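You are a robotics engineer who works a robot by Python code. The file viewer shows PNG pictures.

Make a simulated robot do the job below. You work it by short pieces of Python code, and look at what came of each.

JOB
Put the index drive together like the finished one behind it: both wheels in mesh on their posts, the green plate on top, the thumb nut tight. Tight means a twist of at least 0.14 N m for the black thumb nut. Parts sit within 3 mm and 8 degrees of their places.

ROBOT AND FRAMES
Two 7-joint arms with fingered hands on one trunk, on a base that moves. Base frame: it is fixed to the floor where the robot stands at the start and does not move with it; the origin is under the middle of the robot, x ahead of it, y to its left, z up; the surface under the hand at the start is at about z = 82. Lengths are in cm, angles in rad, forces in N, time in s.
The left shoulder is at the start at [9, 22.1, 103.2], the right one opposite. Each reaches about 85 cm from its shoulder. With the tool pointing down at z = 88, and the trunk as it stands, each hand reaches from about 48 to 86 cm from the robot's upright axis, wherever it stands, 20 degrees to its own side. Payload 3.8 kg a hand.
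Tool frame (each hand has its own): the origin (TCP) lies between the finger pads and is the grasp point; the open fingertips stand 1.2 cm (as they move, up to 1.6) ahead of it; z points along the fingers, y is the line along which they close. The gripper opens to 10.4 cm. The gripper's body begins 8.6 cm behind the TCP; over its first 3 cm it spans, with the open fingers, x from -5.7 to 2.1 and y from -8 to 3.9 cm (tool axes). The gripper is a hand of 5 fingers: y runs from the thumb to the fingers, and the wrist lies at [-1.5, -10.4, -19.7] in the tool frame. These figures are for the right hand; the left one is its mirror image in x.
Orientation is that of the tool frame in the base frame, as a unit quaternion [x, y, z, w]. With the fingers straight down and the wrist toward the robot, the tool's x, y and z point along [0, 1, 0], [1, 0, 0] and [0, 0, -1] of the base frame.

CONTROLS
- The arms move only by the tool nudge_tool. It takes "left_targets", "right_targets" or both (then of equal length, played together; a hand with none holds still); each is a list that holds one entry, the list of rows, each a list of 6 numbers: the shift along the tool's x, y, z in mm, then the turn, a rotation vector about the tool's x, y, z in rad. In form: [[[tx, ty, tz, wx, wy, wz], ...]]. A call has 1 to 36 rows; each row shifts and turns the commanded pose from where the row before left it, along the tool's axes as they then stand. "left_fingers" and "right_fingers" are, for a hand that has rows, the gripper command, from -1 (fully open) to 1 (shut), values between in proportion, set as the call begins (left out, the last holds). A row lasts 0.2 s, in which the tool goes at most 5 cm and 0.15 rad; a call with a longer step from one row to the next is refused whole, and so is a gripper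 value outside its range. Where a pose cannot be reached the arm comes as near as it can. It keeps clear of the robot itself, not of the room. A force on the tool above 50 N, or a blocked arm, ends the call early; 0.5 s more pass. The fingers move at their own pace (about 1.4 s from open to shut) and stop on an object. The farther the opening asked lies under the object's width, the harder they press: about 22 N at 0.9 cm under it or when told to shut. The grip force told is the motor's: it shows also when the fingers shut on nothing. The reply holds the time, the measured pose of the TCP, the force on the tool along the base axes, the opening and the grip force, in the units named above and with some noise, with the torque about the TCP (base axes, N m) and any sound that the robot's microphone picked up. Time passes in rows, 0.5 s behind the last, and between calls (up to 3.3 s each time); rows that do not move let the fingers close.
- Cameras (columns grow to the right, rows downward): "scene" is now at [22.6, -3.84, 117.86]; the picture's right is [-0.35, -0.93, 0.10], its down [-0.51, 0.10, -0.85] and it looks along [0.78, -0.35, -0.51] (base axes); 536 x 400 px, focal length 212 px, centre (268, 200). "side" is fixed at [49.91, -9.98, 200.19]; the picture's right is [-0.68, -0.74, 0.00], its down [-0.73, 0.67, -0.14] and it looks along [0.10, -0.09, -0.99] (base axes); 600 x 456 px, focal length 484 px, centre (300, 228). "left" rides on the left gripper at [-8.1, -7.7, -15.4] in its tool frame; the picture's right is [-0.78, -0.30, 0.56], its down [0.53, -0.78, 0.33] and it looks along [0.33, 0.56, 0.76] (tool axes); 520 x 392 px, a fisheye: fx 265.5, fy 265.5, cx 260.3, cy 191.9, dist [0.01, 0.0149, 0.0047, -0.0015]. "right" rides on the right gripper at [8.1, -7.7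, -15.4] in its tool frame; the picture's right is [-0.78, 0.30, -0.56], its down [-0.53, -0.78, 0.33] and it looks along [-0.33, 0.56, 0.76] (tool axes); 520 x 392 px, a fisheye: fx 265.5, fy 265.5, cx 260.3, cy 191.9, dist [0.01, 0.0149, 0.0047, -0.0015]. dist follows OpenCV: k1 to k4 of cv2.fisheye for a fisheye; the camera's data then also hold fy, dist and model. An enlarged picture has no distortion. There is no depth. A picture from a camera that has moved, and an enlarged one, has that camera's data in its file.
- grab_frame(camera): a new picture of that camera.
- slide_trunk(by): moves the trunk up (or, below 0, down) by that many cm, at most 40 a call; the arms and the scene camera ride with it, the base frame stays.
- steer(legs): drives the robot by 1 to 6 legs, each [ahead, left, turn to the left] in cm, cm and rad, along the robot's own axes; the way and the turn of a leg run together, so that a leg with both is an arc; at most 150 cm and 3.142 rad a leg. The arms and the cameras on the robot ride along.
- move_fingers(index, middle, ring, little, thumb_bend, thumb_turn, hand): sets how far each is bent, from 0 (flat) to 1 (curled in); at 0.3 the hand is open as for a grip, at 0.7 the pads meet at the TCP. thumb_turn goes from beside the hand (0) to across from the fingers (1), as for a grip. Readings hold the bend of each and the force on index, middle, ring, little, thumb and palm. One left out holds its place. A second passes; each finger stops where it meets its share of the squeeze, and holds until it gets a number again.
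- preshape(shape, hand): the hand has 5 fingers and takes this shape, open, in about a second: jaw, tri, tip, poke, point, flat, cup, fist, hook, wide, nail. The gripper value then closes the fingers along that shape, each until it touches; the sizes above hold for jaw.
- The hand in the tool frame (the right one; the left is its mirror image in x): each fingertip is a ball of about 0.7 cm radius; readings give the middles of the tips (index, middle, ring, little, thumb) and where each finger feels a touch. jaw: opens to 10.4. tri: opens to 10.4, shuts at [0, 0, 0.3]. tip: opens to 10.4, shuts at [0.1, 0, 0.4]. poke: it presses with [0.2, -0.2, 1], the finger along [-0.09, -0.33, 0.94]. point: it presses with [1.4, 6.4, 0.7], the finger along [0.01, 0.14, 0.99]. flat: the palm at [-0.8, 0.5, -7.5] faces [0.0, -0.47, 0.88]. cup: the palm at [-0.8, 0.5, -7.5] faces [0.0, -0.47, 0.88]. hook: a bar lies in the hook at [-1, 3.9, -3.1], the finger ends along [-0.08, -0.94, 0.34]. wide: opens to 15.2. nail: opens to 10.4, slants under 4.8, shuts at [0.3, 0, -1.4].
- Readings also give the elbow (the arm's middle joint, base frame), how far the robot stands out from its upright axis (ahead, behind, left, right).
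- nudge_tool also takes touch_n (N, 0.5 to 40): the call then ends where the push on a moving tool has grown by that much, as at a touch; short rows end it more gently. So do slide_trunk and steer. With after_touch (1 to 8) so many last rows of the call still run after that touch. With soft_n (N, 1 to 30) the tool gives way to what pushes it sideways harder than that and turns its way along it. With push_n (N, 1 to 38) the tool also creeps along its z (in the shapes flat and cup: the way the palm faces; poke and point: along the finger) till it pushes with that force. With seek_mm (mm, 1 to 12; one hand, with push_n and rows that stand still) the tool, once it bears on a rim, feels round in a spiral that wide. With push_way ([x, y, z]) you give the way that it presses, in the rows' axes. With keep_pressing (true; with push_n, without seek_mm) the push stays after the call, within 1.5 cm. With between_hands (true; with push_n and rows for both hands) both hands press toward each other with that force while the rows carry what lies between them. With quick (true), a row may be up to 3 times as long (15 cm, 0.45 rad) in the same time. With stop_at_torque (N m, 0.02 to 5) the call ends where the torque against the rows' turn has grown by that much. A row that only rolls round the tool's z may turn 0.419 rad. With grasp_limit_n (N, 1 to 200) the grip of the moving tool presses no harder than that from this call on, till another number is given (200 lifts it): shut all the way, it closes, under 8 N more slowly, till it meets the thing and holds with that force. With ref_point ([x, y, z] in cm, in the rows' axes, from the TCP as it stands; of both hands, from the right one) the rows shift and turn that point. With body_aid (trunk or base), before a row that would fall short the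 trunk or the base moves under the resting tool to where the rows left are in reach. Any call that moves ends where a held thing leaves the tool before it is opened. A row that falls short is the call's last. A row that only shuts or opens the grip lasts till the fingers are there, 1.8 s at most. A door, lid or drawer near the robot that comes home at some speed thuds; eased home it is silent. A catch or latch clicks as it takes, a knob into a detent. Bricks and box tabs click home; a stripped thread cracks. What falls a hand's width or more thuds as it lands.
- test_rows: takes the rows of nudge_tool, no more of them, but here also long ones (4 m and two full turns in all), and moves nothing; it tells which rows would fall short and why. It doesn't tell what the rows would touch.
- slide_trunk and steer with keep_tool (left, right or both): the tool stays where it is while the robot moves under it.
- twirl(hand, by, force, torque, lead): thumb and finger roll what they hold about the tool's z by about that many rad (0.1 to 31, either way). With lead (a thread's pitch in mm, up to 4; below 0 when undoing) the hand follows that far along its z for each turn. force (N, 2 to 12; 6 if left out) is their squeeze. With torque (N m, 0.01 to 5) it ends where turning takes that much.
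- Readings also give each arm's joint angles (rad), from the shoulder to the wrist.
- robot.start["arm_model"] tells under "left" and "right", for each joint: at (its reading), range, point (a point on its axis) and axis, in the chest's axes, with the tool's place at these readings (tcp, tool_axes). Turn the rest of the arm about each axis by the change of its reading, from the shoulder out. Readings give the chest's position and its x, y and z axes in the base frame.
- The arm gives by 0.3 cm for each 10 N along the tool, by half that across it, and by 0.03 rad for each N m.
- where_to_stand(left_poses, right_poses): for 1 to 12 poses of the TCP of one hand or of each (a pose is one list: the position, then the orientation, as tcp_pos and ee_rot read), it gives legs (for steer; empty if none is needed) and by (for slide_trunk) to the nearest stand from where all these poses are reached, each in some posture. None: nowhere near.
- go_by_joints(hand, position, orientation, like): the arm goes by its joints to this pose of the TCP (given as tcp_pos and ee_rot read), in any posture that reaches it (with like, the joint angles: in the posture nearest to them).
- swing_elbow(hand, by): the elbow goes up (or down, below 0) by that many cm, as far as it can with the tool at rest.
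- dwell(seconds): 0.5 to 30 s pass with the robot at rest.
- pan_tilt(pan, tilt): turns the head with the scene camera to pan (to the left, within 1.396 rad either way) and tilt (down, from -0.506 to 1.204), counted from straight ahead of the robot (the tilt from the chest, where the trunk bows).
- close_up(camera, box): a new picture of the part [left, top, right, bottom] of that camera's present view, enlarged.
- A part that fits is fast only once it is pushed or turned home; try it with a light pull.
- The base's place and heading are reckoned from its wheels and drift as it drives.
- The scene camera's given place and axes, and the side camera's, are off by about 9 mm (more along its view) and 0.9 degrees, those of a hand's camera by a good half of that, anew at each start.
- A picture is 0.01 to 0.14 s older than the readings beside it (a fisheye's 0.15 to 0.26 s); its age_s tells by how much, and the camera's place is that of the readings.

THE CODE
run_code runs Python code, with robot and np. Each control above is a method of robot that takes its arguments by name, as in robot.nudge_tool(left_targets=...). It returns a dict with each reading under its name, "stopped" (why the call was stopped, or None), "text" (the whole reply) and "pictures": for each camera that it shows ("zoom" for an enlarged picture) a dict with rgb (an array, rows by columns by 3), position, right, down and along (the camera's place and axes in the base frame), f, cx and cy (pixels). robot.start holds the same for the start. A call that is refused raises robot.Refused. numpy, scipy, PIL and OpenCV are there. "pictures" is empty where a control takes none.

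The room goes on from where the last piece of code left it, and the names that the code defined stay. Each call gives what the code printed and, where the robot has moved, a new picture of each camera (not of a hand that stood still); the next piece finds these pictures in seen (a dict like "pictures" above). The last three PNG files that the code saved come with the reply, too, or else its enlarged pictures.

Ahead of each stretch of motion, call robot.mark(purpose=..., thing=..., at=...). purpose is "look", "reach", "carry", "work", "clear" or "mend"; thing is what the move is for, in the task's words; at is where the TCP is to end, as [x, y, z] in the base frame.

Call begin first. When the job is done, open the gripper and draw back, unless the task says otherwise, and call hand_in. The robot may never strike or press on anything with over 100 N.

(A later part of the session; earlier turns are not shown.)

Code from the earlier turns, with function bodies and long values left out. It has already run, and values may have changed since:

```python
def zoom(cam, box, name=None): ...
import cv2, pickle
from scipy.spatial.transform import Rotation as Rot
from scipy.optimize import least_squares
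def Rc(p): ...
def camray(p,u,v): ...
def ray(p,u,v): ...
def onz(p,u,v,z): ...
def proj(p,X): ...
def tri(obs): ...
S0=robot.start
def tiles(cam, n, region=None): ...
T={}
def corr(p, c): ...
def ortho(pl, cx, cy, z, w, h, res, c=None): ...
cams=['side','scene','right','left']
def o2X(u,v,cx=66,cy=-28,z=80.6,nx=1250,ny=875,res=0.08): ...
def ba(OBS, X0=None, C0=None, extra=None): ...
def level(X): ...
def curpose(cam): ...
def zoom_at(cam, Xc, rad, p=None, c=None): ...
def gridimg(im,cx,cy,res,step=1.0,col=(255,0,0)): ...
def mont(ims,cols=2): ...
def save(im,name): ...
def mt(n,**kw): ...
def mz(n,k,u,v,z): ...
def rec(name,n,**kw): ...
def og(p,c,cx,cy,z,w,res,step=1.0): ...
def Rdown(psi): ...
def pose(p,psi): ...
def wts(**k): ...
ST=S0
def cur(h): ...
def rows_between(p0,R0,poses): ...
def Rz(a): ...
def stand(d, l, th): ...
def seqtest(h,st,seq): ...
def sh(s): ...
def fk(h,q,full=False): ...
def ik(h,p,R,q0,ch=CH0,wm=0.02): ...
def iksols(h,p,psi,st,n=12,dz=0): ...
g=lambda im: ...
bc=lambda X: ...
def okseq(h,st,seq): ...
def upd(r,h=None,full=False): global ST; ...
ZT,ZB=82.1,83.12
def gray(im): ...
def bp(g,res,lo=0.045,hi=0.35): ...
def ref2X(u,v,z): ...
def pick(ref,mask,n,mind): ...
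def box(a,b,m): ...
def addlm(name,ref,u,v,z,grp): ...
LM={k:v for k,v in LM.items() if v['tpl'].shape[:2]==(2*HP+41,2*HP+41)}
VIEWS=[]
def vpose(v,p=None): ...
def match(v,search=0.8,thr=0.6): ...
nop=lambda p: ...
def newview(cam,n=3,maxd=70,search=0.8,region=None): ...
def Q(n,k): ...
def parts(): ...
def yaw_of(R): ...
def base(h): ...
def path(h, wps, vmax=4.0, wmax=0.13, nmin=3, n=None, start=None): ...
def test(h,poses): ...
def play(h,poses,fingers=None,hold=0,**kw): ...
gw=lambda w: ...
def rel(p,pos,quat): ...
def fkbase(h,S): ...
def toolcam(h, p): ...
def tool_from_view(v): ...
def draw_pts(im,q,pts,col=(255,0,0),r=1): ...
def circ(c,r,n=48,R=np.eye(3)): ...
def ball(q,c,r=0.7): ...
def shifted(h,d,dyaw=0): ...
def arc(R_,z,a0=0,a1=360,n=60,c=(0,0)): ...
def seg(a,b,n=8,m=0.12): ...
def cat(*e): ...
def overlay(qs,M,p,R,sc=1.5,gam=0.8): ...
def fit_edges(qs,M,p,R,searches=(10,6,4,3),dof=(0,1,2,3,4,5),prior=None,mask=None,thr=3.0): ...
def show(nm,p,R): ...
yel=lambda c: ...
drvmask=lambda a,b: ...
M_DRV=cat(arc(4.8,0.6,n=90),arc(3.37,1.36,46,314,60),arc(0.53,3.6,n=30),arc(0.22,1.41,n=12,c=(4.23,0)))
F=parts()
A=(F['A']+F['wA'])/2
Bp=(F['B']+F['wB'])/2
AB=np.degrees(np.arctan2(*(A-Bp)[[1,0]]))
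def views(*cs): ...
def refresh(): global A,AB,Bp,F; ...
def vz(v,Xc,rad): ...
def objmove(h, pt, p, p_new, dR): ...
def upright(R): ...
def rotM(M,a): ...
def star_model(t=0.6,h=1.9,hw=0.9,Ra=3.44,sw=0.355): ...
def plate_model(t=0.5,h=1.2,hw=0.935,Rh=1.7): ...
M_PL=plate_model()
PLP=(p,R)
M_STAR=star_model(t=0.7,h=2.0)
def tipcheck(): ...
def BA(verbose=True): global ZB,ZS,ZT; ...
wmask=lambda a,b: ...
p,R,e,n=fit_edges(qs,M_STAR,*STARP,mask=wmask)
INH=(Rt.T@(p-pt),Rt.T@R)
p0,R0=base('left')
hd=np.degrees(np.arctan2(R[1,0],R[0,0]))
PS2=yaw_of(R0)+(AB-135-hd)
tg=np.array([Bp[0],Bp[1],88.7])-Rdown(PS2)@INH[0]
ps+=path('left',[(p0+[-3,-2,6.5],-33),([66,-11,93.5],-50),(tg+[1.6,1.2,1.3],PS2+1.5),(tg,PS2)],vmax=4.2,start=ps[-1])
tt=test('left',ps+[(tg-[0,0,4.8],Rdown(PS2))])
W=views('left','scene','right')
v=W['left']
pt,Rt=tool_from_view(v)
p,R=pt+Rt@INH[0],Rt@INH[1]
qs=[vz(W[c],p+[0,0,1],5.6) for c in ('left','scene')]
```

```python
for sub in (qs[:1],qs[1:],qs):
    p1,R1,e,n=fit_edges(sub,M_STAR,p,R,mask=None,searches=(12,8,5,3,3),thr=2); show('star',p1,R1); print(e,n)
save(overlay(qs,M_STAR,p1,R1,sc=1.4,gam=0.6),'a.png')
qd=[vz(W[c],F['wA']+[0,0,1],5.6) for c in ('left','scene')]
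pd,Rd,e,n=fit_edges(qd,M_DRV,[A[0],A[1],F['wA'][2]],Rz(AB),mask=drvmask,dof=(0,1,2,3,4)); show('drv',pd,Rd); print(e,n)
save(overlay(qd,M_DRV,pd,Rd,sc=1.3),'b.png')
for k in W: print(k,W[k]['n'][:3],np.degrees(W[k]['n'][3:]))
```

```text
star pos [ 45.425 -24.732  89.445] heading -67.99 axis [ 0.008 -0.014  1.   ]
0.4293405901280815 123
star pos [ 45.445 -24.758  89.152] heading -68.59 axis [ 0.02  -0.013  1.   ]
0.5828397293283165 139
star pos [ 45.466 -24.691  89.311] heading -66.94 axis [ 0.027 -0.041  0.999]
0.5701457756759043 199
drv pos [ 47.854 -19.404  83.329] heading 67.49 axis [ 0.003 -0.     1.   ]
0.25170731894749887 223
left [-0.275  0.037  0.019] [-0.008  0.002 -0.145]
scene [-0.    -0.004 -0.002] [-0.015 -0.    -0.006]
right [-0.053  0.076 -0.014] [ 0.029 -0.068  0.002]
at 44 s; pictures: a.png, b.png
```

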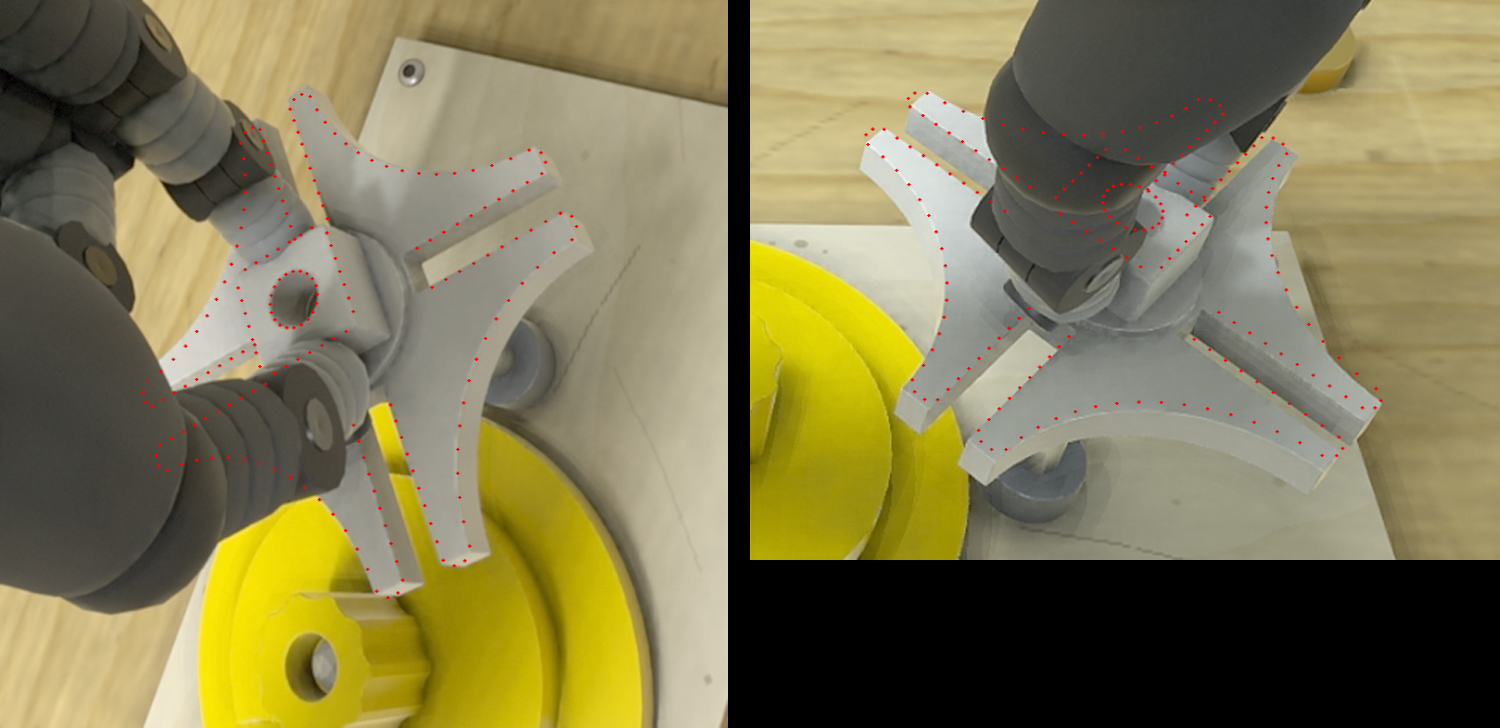

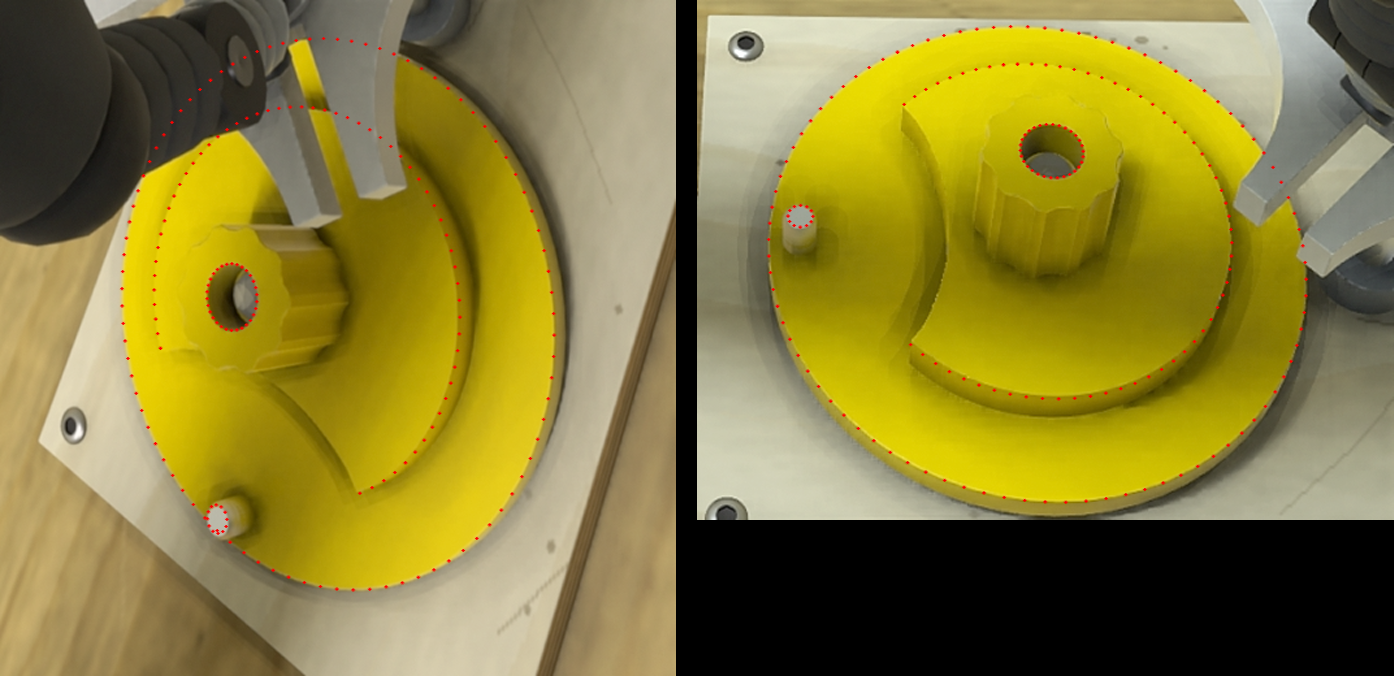

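```python
def big(q,sc=2.2,lo=None,hi=None):
    im=q['rgb'].astype(np.float32); lo=np.percentile(im,2) if lo is None else lo; hi=np.percentile(im,99.5) if hi is None else hi
    return cv2.resize(np.uint8(np.clip((im-lo)/(hi-lo),0,1)*255),None,fx=sc,fy=sc,interpolation=cv2.INTER_CUBIC)
save(big(qs[0],2,50,170),'a.png'); save(big(qs[1],2,50,190),'b.png')
```

```text
at 44 s; pictures: a.png, b.png
```

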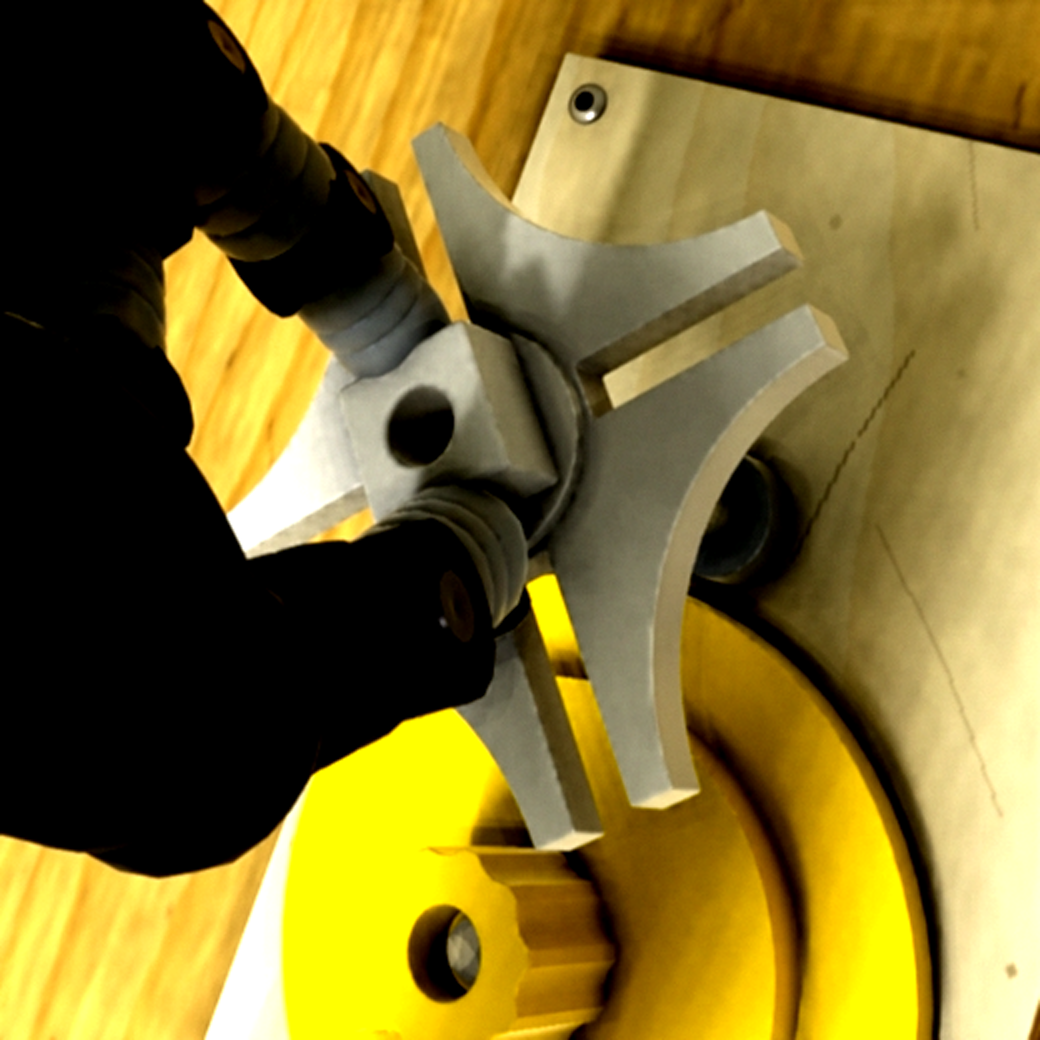

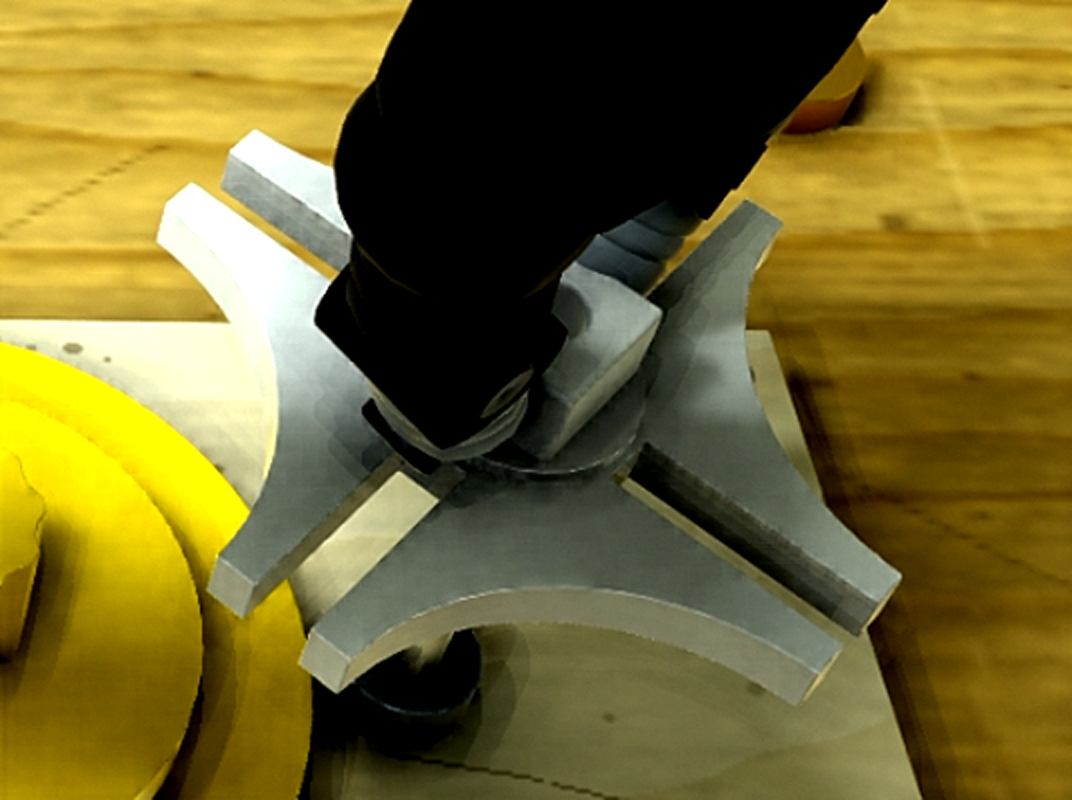

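```python
def fit_pts(items,p,R,shape=False):
    def mp(c,s): return np.array([np.sign(c[0])*s[abs(c[0])-1],np.sign(c[1])*s[abs(c[1])-1],c[2]*s[3]])
    s0=np.array([0.355,0.8,4.15,0.7])
    def f(x):
        s=s0+(x[6:] if shape else 0); RR=Rot.from_rotvec(x[3:6]).as_matrix()@R
        return np.concatenate([proj(q,p+x[:3]+RR@mp(c,s))[0]-np.array(uv)/sc for q,sc,l in items for c,uv in l])
    so=least_squares(f,np.zeros(10 if shape else 6)); x=so.x
    print('res',np.round(so.fun,1), s0+(x[6:] if shape else 0)); return p+x[:3],Rot.from_rotvec(x[3:6]).as_matrix()@R
# codes: 1 slot side, 2 outer side, 3 tip radius; z 1 top, 0 bottom
Ll=[((3,-1,1),(412,140)),((3,-2,1),(441,122)),((2,-3,1),(764,210)),((1,-3,1),(783,245)),((-1,-3,1),(808,305)),((-2,-3,1),(827,342)),((1,-3,0),(803,262)),((-2,-3,0),(849,356)),
    ((-3,-2,1),(668,789)),((-3,-1,1),(632,806)),((-3,1,1),(573,832)),((-3,2,1),(536,848)),((-3,-2,0),(700,792)),((-3,1,0),(604,835))]
Ls=[((2,3,1),(255,129)),((1,3,1),(229,152)),((-1,3,1),(192,182)),((-2,3,1),(165,206)),((-2,3,0),(157,241)),((1,3,0),(221,187)),((-3,2,1),(218,556)),((-3,1,1),(254,585)),((-3,-1,1),(312,630)),((-3,-2,1),(350,660)),
    ((-3,2,0),(208,588)),((-3,1,0),(243,617)),((-3,-1,0),(299,662)),((-3,-2,0),(337,692)),((-2,-3,1),(816,676)),((-1,-3,1),(843,645)),((1,-3,1),(879,605)),((2,-3,1),(902,577)),((-2,-3,0),(797,705)),((1,-3,0),(857,636)),((3,-1,1),(747,199)),((3,-2,1),(783,222))]
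p1,R1=fit_pts([(qs[0],2,Ll),(qs[1],2,Ls)],p,R,True); show('both',p1,R1)
for it in ([(qs[0],2,Ll)],[(qs[1],2,Ls)]): show('one',*fit_pts(it,p,R))
save(overlay(qs,M_STAR,p1,R1,sc=1.4,gam=0.6),'a.png'); print(Bp,F['B'],F['wB'],np.degrees(np.arctan2(pd[1]-Bp[1],pd[0]-Bp[0]))-135)
```

```text
res [ 3.7  0.6  3.4  0.4  3.4  0.9  2.1  1.2  3.   0.5  2.3  1.1  4.3  0.7  3.4  1.1  4.6  0.   3.5  0.1  3.5  0.2  3.8  0.4  3.2 -0.2  3.6 -0.6 -0.5  0.1  0.4
 -1.3 -0.7  0.1  0.3 -1.5 -0.1 -0.9 -0.3 -0.6 -0.6 -2.2 -0.7 -2.8 -0.7 -2.7 -1.  -3.2 -0.8 -1.  -0.7 -1.6 -0.2 -1.7 -0.9 -2.2  0.7 -4.8 -0.9 -3.  -0.5 -4.3
 -0.6 -3.5 -0.  -2.4 -0.  -2.8 -0.5 -1.4 -0.6 -1.6] [0.363 0.821 4.118 0.648]
both pos [ 45.525 -24.804  89.163] heading -68.42 axis [ 0.02 -0.01  1.  ]
res [-0.3 -0.1 -1.1  0.1  0.9  1.  -0.7  0.7 -0.2 -1.  -1.2 -1.   2.2  0.9  0.6 -0.3 -0.3  0.2 -0.8  0.  -0.1 -0.   0.7 -0.1 -0.7  0.3  1.  -0.6] [0.355 0.8   4.15  0.7  ]
one pos [ 45.643 -24.825  89.1  ] heading -68.28 axis [ 0.011 -0.016  1.   ]
res [-0.4  0.8  0.8 -1.   0.3 -0.1  1.7 -2.   0.7 -0.2 -0.5  0.9  1.3  0.3  0.6 -0.6 -0.2 -0.9 -1.2 -1.7  0.3  2.6 -0.2  1.6 -0.6  1.1 -2.   0.2  2.1 -2.3  0.
 -0.1 -0.1 -0.9 -0.7  0.3  0.2  0.9 -0.8  1.7 -0.2 -0.1 -1.  -0.6] [0.355 0.8   4.15  0.7  ]
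one pos [ 45.572 -24.897  88.945] heading -68.36 axis [ 0.01  -0.016  1.   ]
[ 45.524 -24.924  85.63 ] [ 45.521 -24.919  87.245] [ 45.527 -24.93   84.015] -67.88851225843611
at 44 s; pictures: a.png
```

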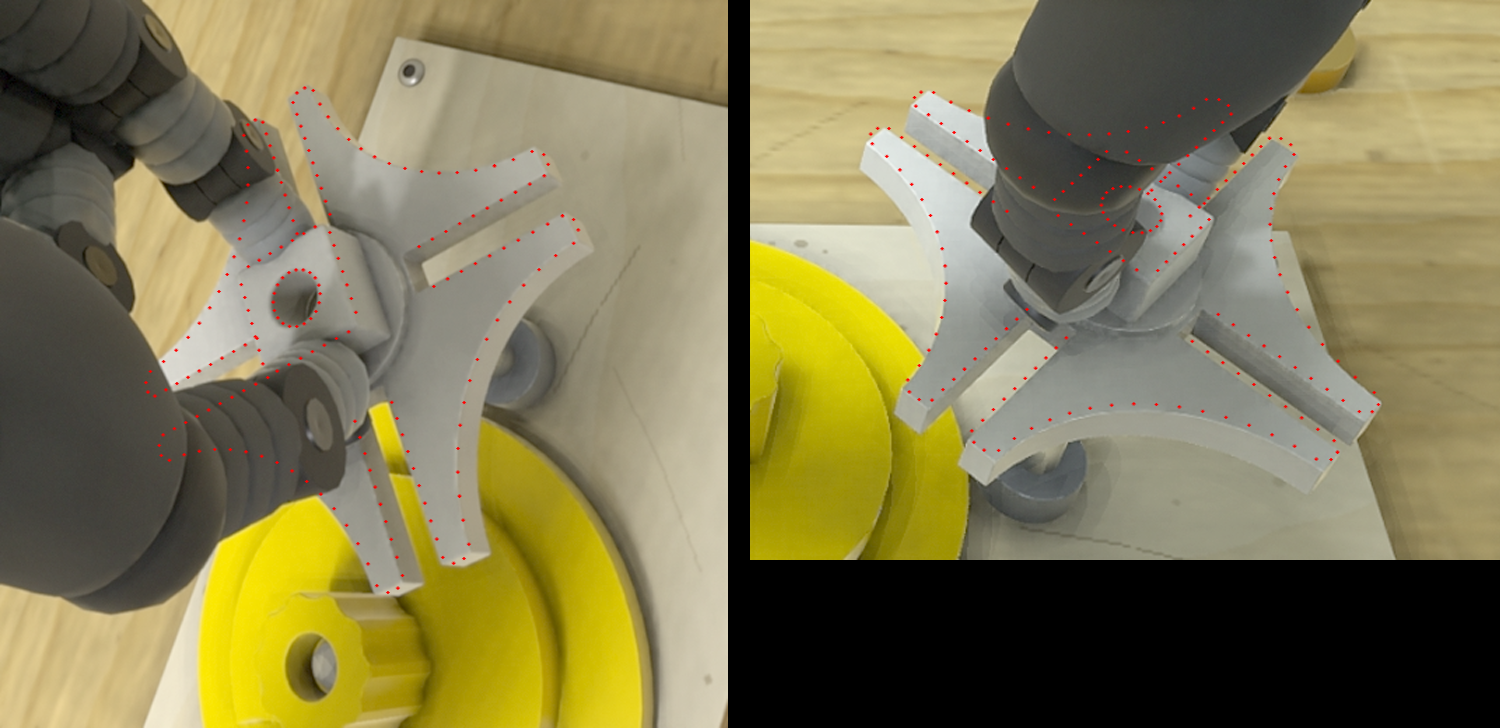

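```python
for k in ('left',): VIEWS[:]=[x for x in VIEWS if x is not W[k]]
r=robot.dwell(seconds=0.6); upd(r,'left')
W=views('left','scene'); refresh(); v=W['left']; pt,Rt=tool_from_view(v); print('tool',pt,yaw_of(Rt),Rt[:,2],'B',F['B'],F['wB'],'A',A,AB)
for k in W: print(k,W[k]['n'][:3],np.degrees(W[k]['n'][3:]))
# in-hand pose from the corner fit in the left camera (the wheel rides with it)
qold=qs[0]; pl,Rl=fit_pts([(qold,2,Ll)],p,R)
qn=vpose(v); pc_=Rc(qold).T@(pl-qold['position']); Rc__=Rc(qold).T@Rl
p,R=qn['position']+Rc(qn)@pc_,Rc(qn)@Rc__; show('pred',p,R)
def star_model2(t=0.7,h=2.0):
    top=star_model(t,h); b=star_model(0.0,h); s=b[0][:,2]<0.1; return cat(top,(b[0][s],b[1][s]))
qs2=[vz(W[c],p+[0,0,1],5.6) for c in ('left','scene')]
p2,R2,e,n=fit_edges(qs2,M_STAR,p,R,searches=(3,3,2),thr=2); show('fit',p2,R2); print(e,n)
save(overlay(qs2,M_STAR,p2,R2,sc=1.4,gam=0.6),'a.png')
```

```text
t 44.2 stopped: None
  left: pos [ 45.6  -24.91  91.1 ] yaw -67.51 z [ 0.  0. -1.] F [-1.0, -0.6, -0.8] M [0.01, 0.01, 0.01]
     open 1.61 grip 7.2 ff [6.3, 0.0, 0.0, 0.0, 6.2, 0.1] bend [0.65, 1.0, 1.0, 1.0, 0.63, 1.0]
     tips [[-0.09, 1.27, 0.37], [0.79, -0.23, -5.82], [2.54, -0.46, -6.43], [3.69, -0.42, -7.14], [0.01, -1.54, 0.25]]
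     q [1.861, 0.394, -1.332, 2.143, 1.176, -1.396, 0.963] elbow [58.03, 13.85, 103.63] chest [17.08, -2.64, 104.25]
left tiles 5 matched 45
scene tiles 7 matched 62
tool [ 45.692 -24.84   91.146] -67.50041303120081 [ 0.001 -0.001 -1.   ] B [ 45.539 -24.919  87.249] [ 45.545 -24.93   84.02 ] A [ 47.834 -19.399  84.843] 67.4705687269472
left [-0.076  0.015  0.096] [-0.061 -0.007  0.081]
scene [ 0.002  0.    -0.01 ] [ 0.006 -0.005 -0.006]
res [-0.3 -0.1 -1.1  0.1  0.9  1.  -0.7  0.7 -0.2 -1.  -1.2 -1.   2.2  0.9  0.6 -0.3 -0.3  0.2 -0.8  0.  -0.1 -0.   0.7 -0.1 -0.7  0.3  1.  -0.6] [0.355 0.8   4.15  0.7  ]
pred pos [ 45.551 -24.885  88.957] heading -68.45 axis [ 0.01  -0.018  1.   ]
fit pos [ 45.53  -24.868  88.981] heading -68.29 axis [ 0.008 -0.015  1.   ]
0.3332718666334735 196
at 44 s; pictures: scene, side, a.png
```

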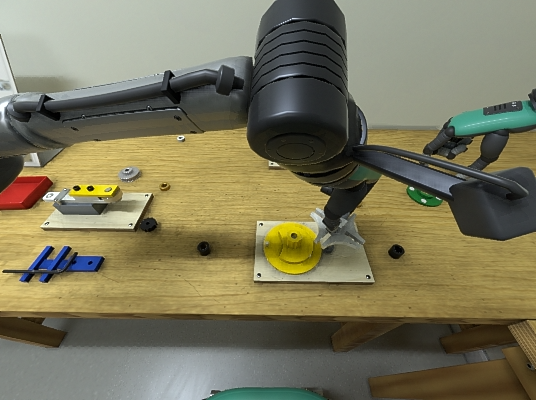

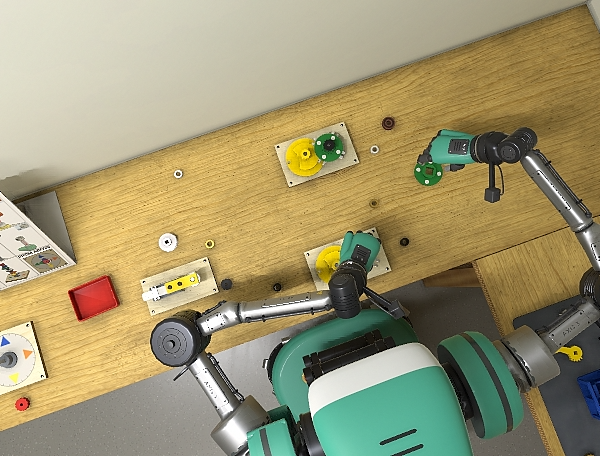

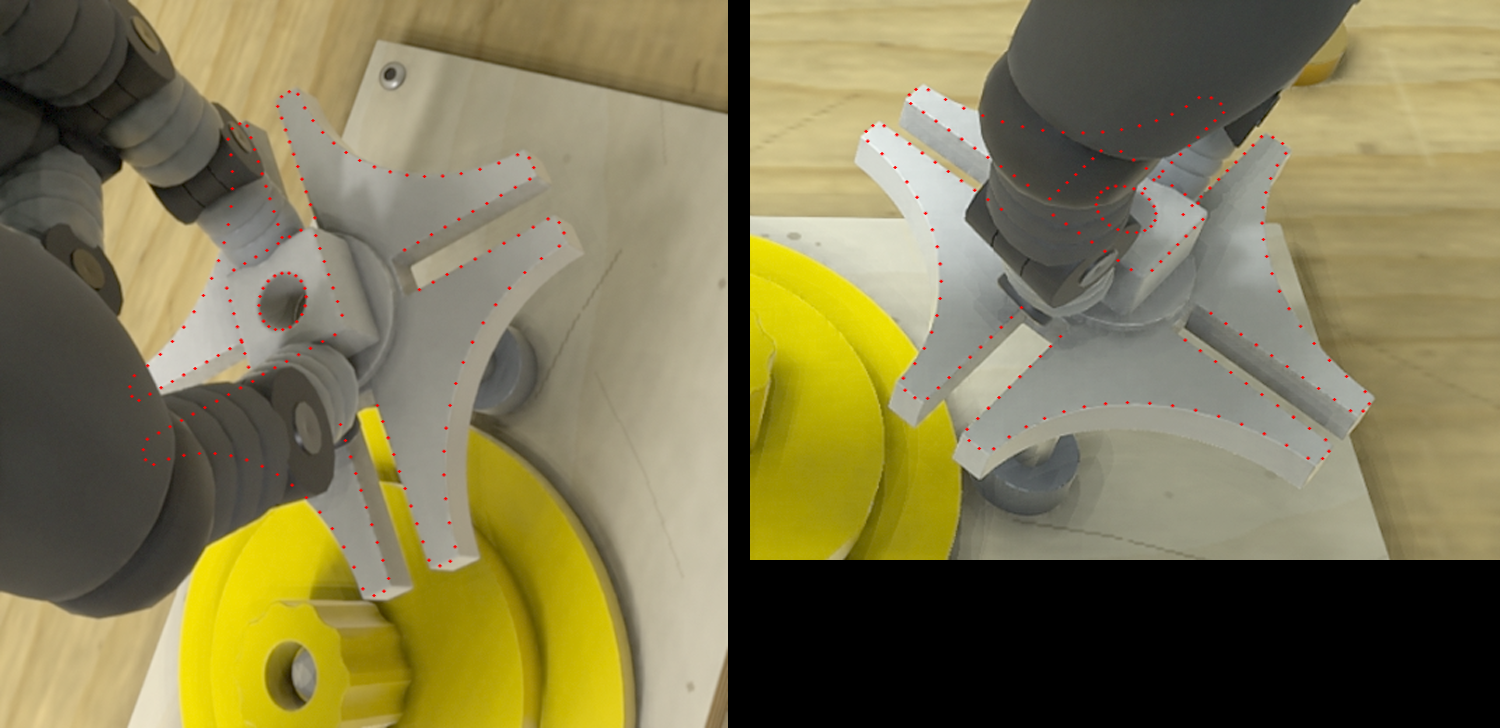

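```python
p,R=(p+2*p2)/3,R2
dR=Rz(-67.7+68.33)@upright(R)
zs_=[88.6,88.1,87.7,87.35,87.0,86.6,86.3,86.0,85.6,85.2,84.9,84.7,84.5,84.3,84.1,83.95,83.8]
ps=[objmove('left',pt,p,[Bp[0],Bp[1],z],dR) for z in zs_]
print(test('left',ps).split('\n')[0])
r=play('left',ps,touch_n=2.5)
```

```text
every row is in reach
t 48.4 stopped: stopped in row 17 (left hand): the force on the tool changed by as much as was asked; the commanded pose now lies on the row's line, as far along as the tool got
  left: pos [ 45.59 -24.93  86.15] yaw -66.93 z [ 0.004 -0.011 -1.   ] F [2.2, 0.2, 1.5] M [-0.06, -0.02, -0.01]
     open 1.59 grip 7.0 ff [6.8, 0.1, 0.1, 0.1, 5.4, 0.1] bend [0.65, 1.0, 1.0, 1.0, 0.64, 1.0]
     tips [[-0.09, 1.27, 0.37], [0.79, -0.23, -5.82], [2.48, -0.35, -6.48], [3.69, -0.42, -7.14], [-0.16, -1.59, 0.2]]
     q [1.782, 0.414, -1.436, 2.182, 1.025, -1.328, 1.012] elbow [58.01, 14.36, 101.57] chest [17.11, -2.51, 104.45]
at 48 s; pictures: scene, left, side
```

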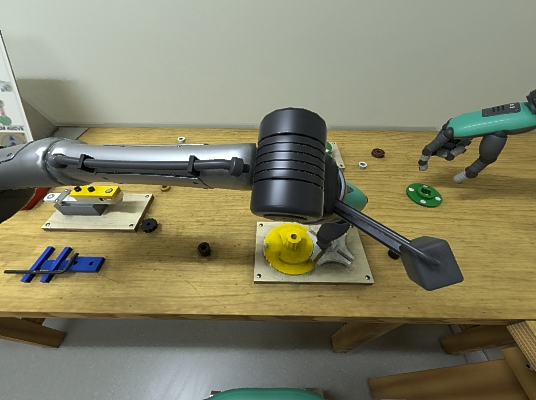

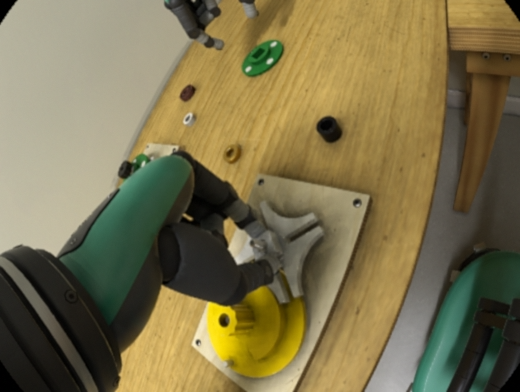

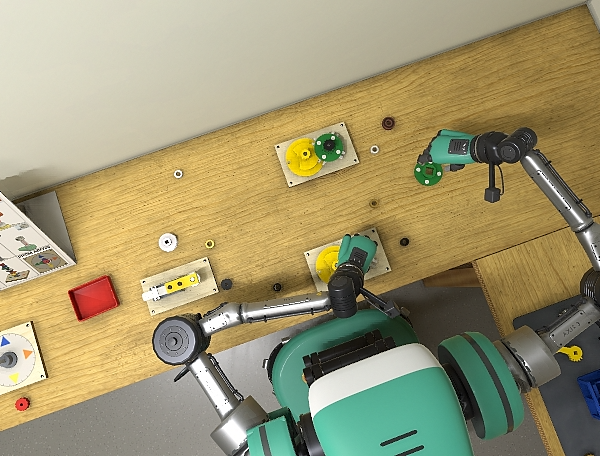

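```python
W=views('left'); refresh(); v=W['left']; pt,Rt=tool_from_view(v); print('tool',pt,yaw_of(Rt),Rt[:,2],v['n'][:3])
p,R=np.array([Bp[0],Bp[1],F['wB'][2]]),Rz(AB-135)
qs=[vz(v,p+[0,0,1],5.6)]
p2,R2,e,n=fit_edges(qs,M_STAR,p,R,searches=(5,3,2),thr=2,dof=(0,1,2,5)); show('fit',p2,R2); print(e,n,p)
save(overlay(qs,M_STAR,p2,R2,sc=1.8,gam=0.6),'a.png')
```

```text
left tiles 6 matched 46
tool [ 45.624 -24.9    86.149] -67.00702224585481 [ 0.005 -0.012 -1.   ] [-0.101  0.029 -0.018]
fit pos [ 45.376 -24.882  84.188] heading -66.31 axis [0. 0. 1.]
0.20552361392672353 75 [ 45.534 -24.925  84.018]
at 48 s; pictures: a.png
```

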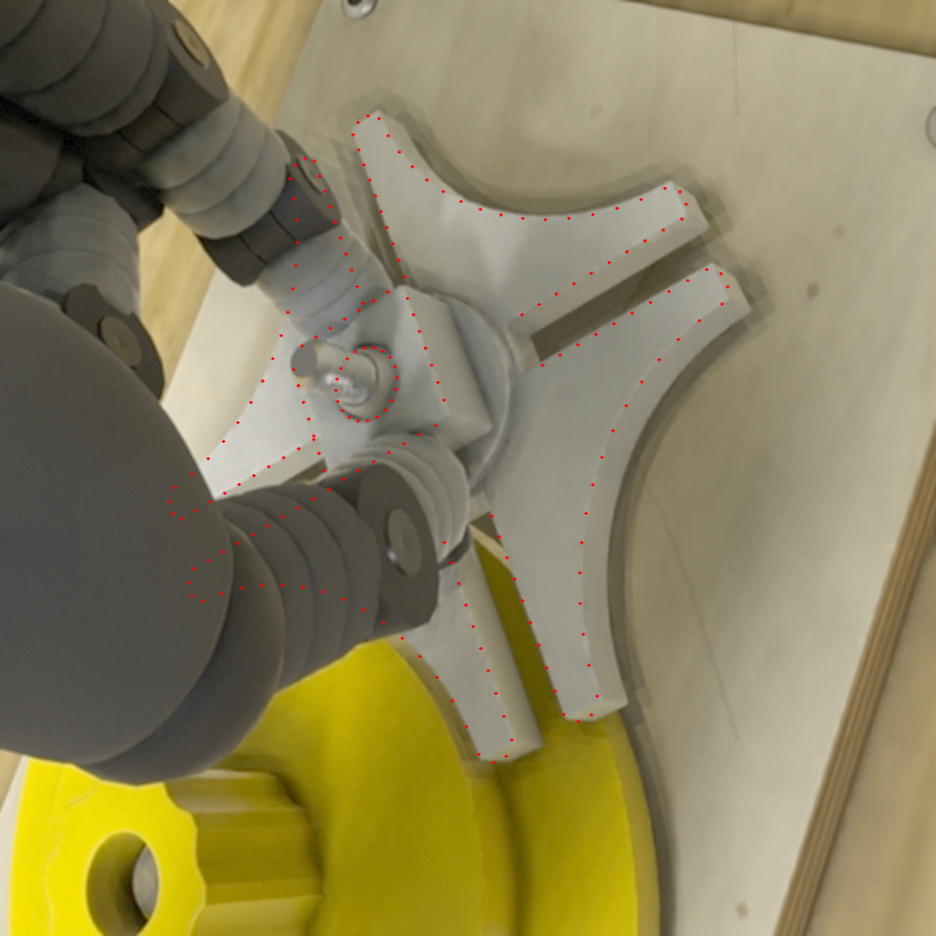

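```python
def oq(k): return [vpose(VIEWS[cams.index(k)],p_) for p_ in T[k]]
a=gridimg(ortho(oq('side'),65,5,83.2,20,20,1/30),65,5,1/30,2)
b=gridimg(ortho(oq('side'),65,5,87.5,20,20,1/30),65,5,1/30,2)
c_=gridimg(ortho(oq('scene'),65,5,87.5,20,20,1/30),65,5,1/30,2)
d=gridimg(ortho(oq('left'),65,5,87.5,20,20,1/30),65,5,1/30,2)
save(mont([a,b,c_,d]),'a.png'); print(F['nut'],bc(F['nut']),bc(LM['o3']['X']))
```

```text
[62.14   3.01  83.375] [56.165 26.757 83.375] [55.864 29.836 83.219]
at 48 s; pictures: a.png
```

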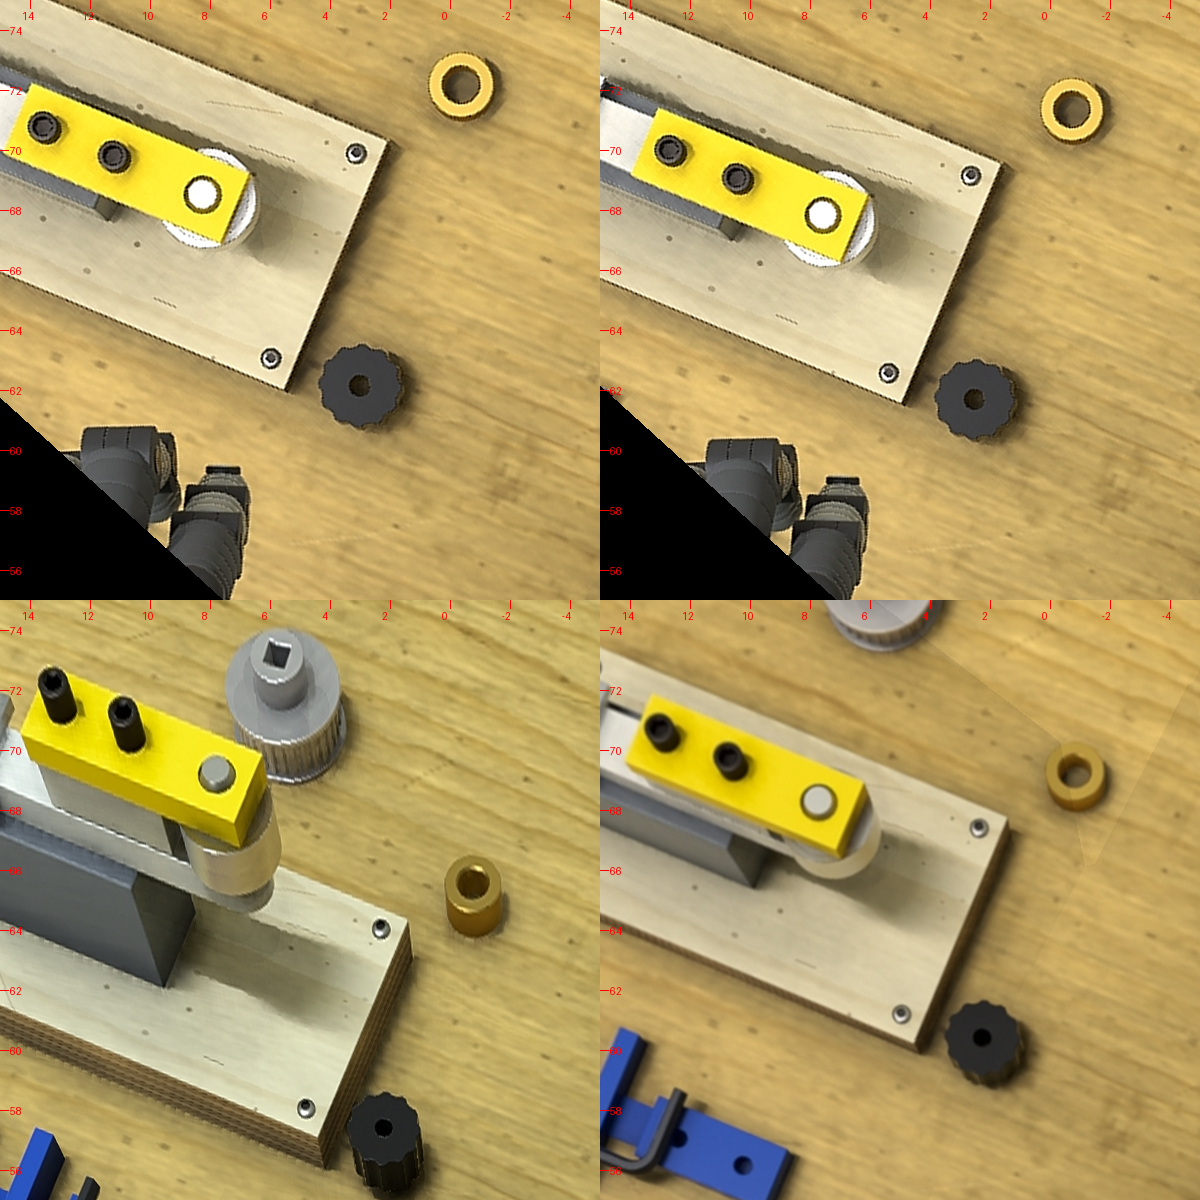

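```python
W2=views('right','scene'); ptR,RtR=tool_from_view(W2['right'])
Xc=ptR+RtR@np.array([-2,1,-3.5]); q1=vz(W2['scene'],Xc,6.5); q2=toolcam('right',zoom('right',[240,130,400,290])); q3=vpose(VIEWS[0],zoom_at('side',Xc,7))
ims=[]
for q,tf in ((q1,lambda t:ptR+RtR@t),(q2,lambda t:t),(q3,lambda t:ptR+RtR@t)):
    im=cv2.resize(np.uint8(255*(q['rgb']/255)**0.55),None,fx=1.4,fy=1.4); qq=dict(q,f=q['f']*1.4,cx=q['cx']*1.4,cy=q['cy']*1.4)
    for t_ in np.array(ST['right_fingertips']): draw_pts(im,qq,ball(qq,tf(t_)))
    ims.append(im)
save(mont(ims),'a.png')
```

```text
right tiles 6 matched 64
scene tiles 7 matched 44
at 48 s; pictures: a.png
```

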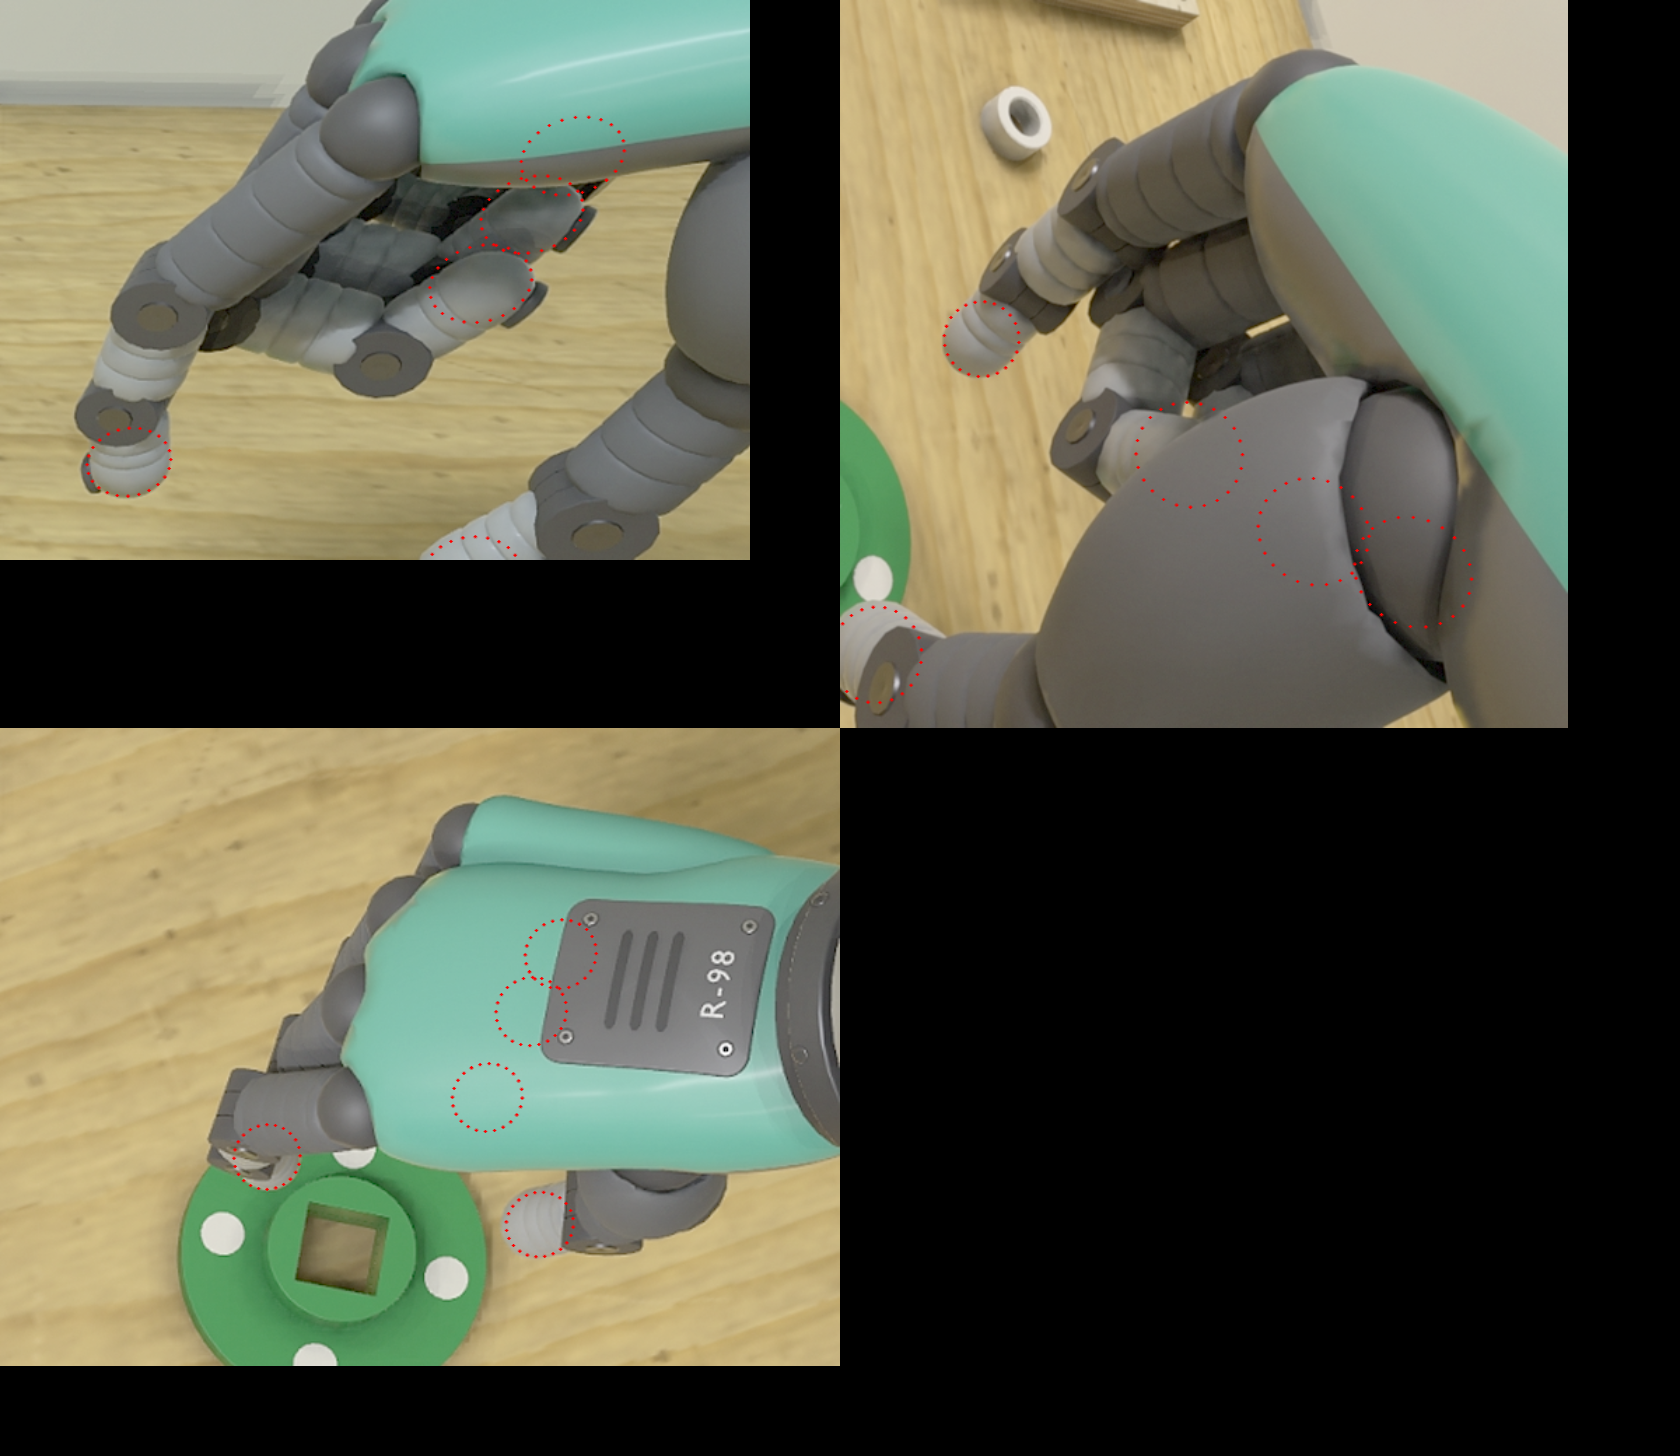

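```python
N=F['nut']; PN=-44.7
p0,R0=base('left')
ps=[(p0,R0)]+path('left',[(p0+[0,0,3.6],-66.5),([53,-12,92.5],-57),([N[0],N[1],88.5],PN)],vmax=3.8)
tt=test('left',ps+[([N[0],N[1],83.2],Rdown(PN)),([N[0],N[1],92],Rdown(PN)),([Bp[0],Bp[1],92],Rdown(-70)),([Bp[0],Bp[1],87.3],Rdown(-70))]); print(len(ps),tt.split('\n')[0])
if tt.startswith('every'):
    robot.mark(purpose='clear',thing='white star wheel',at=[float(N[0]),float(N[1]),88.5])
    r=play('left',ps,fingers=gw(3.9))
```

```text
13 every row is in reach
t 52.4 stopped: None
  left: pos [62.2   3.07 88.26] yaw -44.82 z [ 0.  0. -1.] F [0.4, -0.2, 0.3] M [0.01, 0.02, -0.03]
     open 3.96 grip 0.1 ff [0.0, 0.0, 0.0, 0.0, 0.0, 0.0] bend [0.55, 0.93, 0.95, 0.96, 0.54, 1.0]
     tips [[-0.04, 2.53, 0.4], [0.81, -0.4, -4.73], [2.45, -0.71, -5.49], [3.61, -0.79, -6.15], [-0.03, -2.71, 0.28]]
     q [1.613, 1.525, -1.155, 2.416, 1.37, -1.131, 0.552] elbow [43.77, 41.55, 103.73] chest [17.03, -2.64, 104.46]
     cmd [62.14  3.01 88.5 ] err [ 0.06  0.06 -0.24]
at 52 s; pictures: scene, left, side
```

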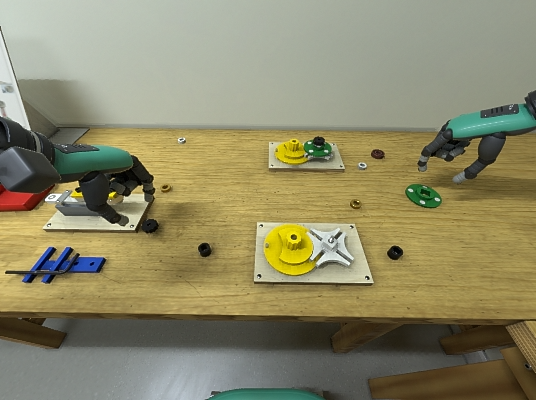

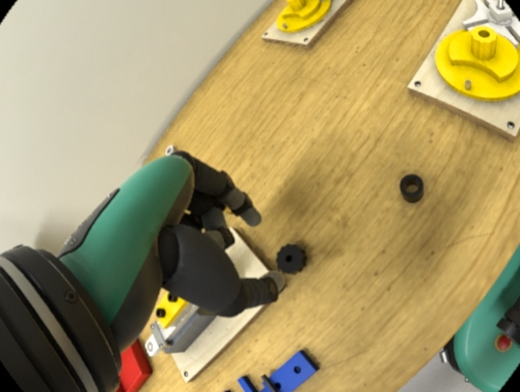

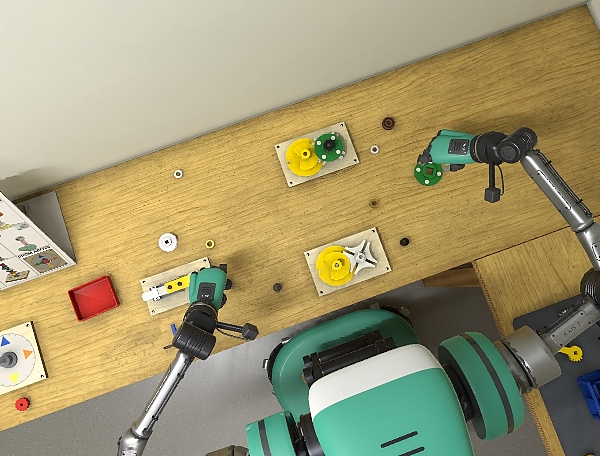

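```python
W=views('right','scene'); refresh(); v=W['right']; pt,Rt=tool_from_view(v); print('tool',pt,yaw_of(Rt),Rt[:,2],v['n'][:3],ST['right_tcp_pos'],base('right')[0])
VS=VIEWS[0]|{'full':S0['pictures']['side']}
p,R=np.array([Bp[0],Bp[1],F['wB'][2]]),Rz(AB-135)
qs=[vz(W['scene'],p+[0,0,1],5.2),vz(VS,p+[0,0,1],5.2)]
p2,R2,e,n=fit_edges(qs,M_STAR,p,R,searches=(6,4,3,2),thr=2); show('star',p2,R2); print(e,n,p,AB-135); SEAT=(p2,R2)
save(overlay(qs,M_STAR,p2,R2,sc=1.4,gam=1),'a.png')
qs=[vz(v,F['green'],4.2),vz(W['scene'],F['green'],4.2),vz(VS,F['green'],4.2)]
p,R,e,n=fit_edges(qs,M_PL,[*F['green'][:2],ZT],PLP[1],dof=(0,1,2,5)); show('plate',p,R); print(e,n,ZT); PLP=(p,R)
```

```text
right tiles 6 matched 70
scene tiles 8 matched 80
tool [ 49.585 -52.096  88.812] 33.93488776171624 [-0.    -0.001 -1.   ] [-0.043  0.034 -0.021] [49.46, -52.33, 88.79] [ 49.503 -52.253  88.5  ]
star pos [ 45.496 -24.939  84.011] heading -66.71 axis [0.004 0.015 1.   ]
0.39307477842362365 219 [ 45.54  -24.924  84.021] -67.51568711567468
plate pos [ 49.453 -52.218  81.962] heading 36.24 axis [0. 0. 1.]
0.41443135133100195 513 81.96881739067051
at 52 s; pictures: a.png
```

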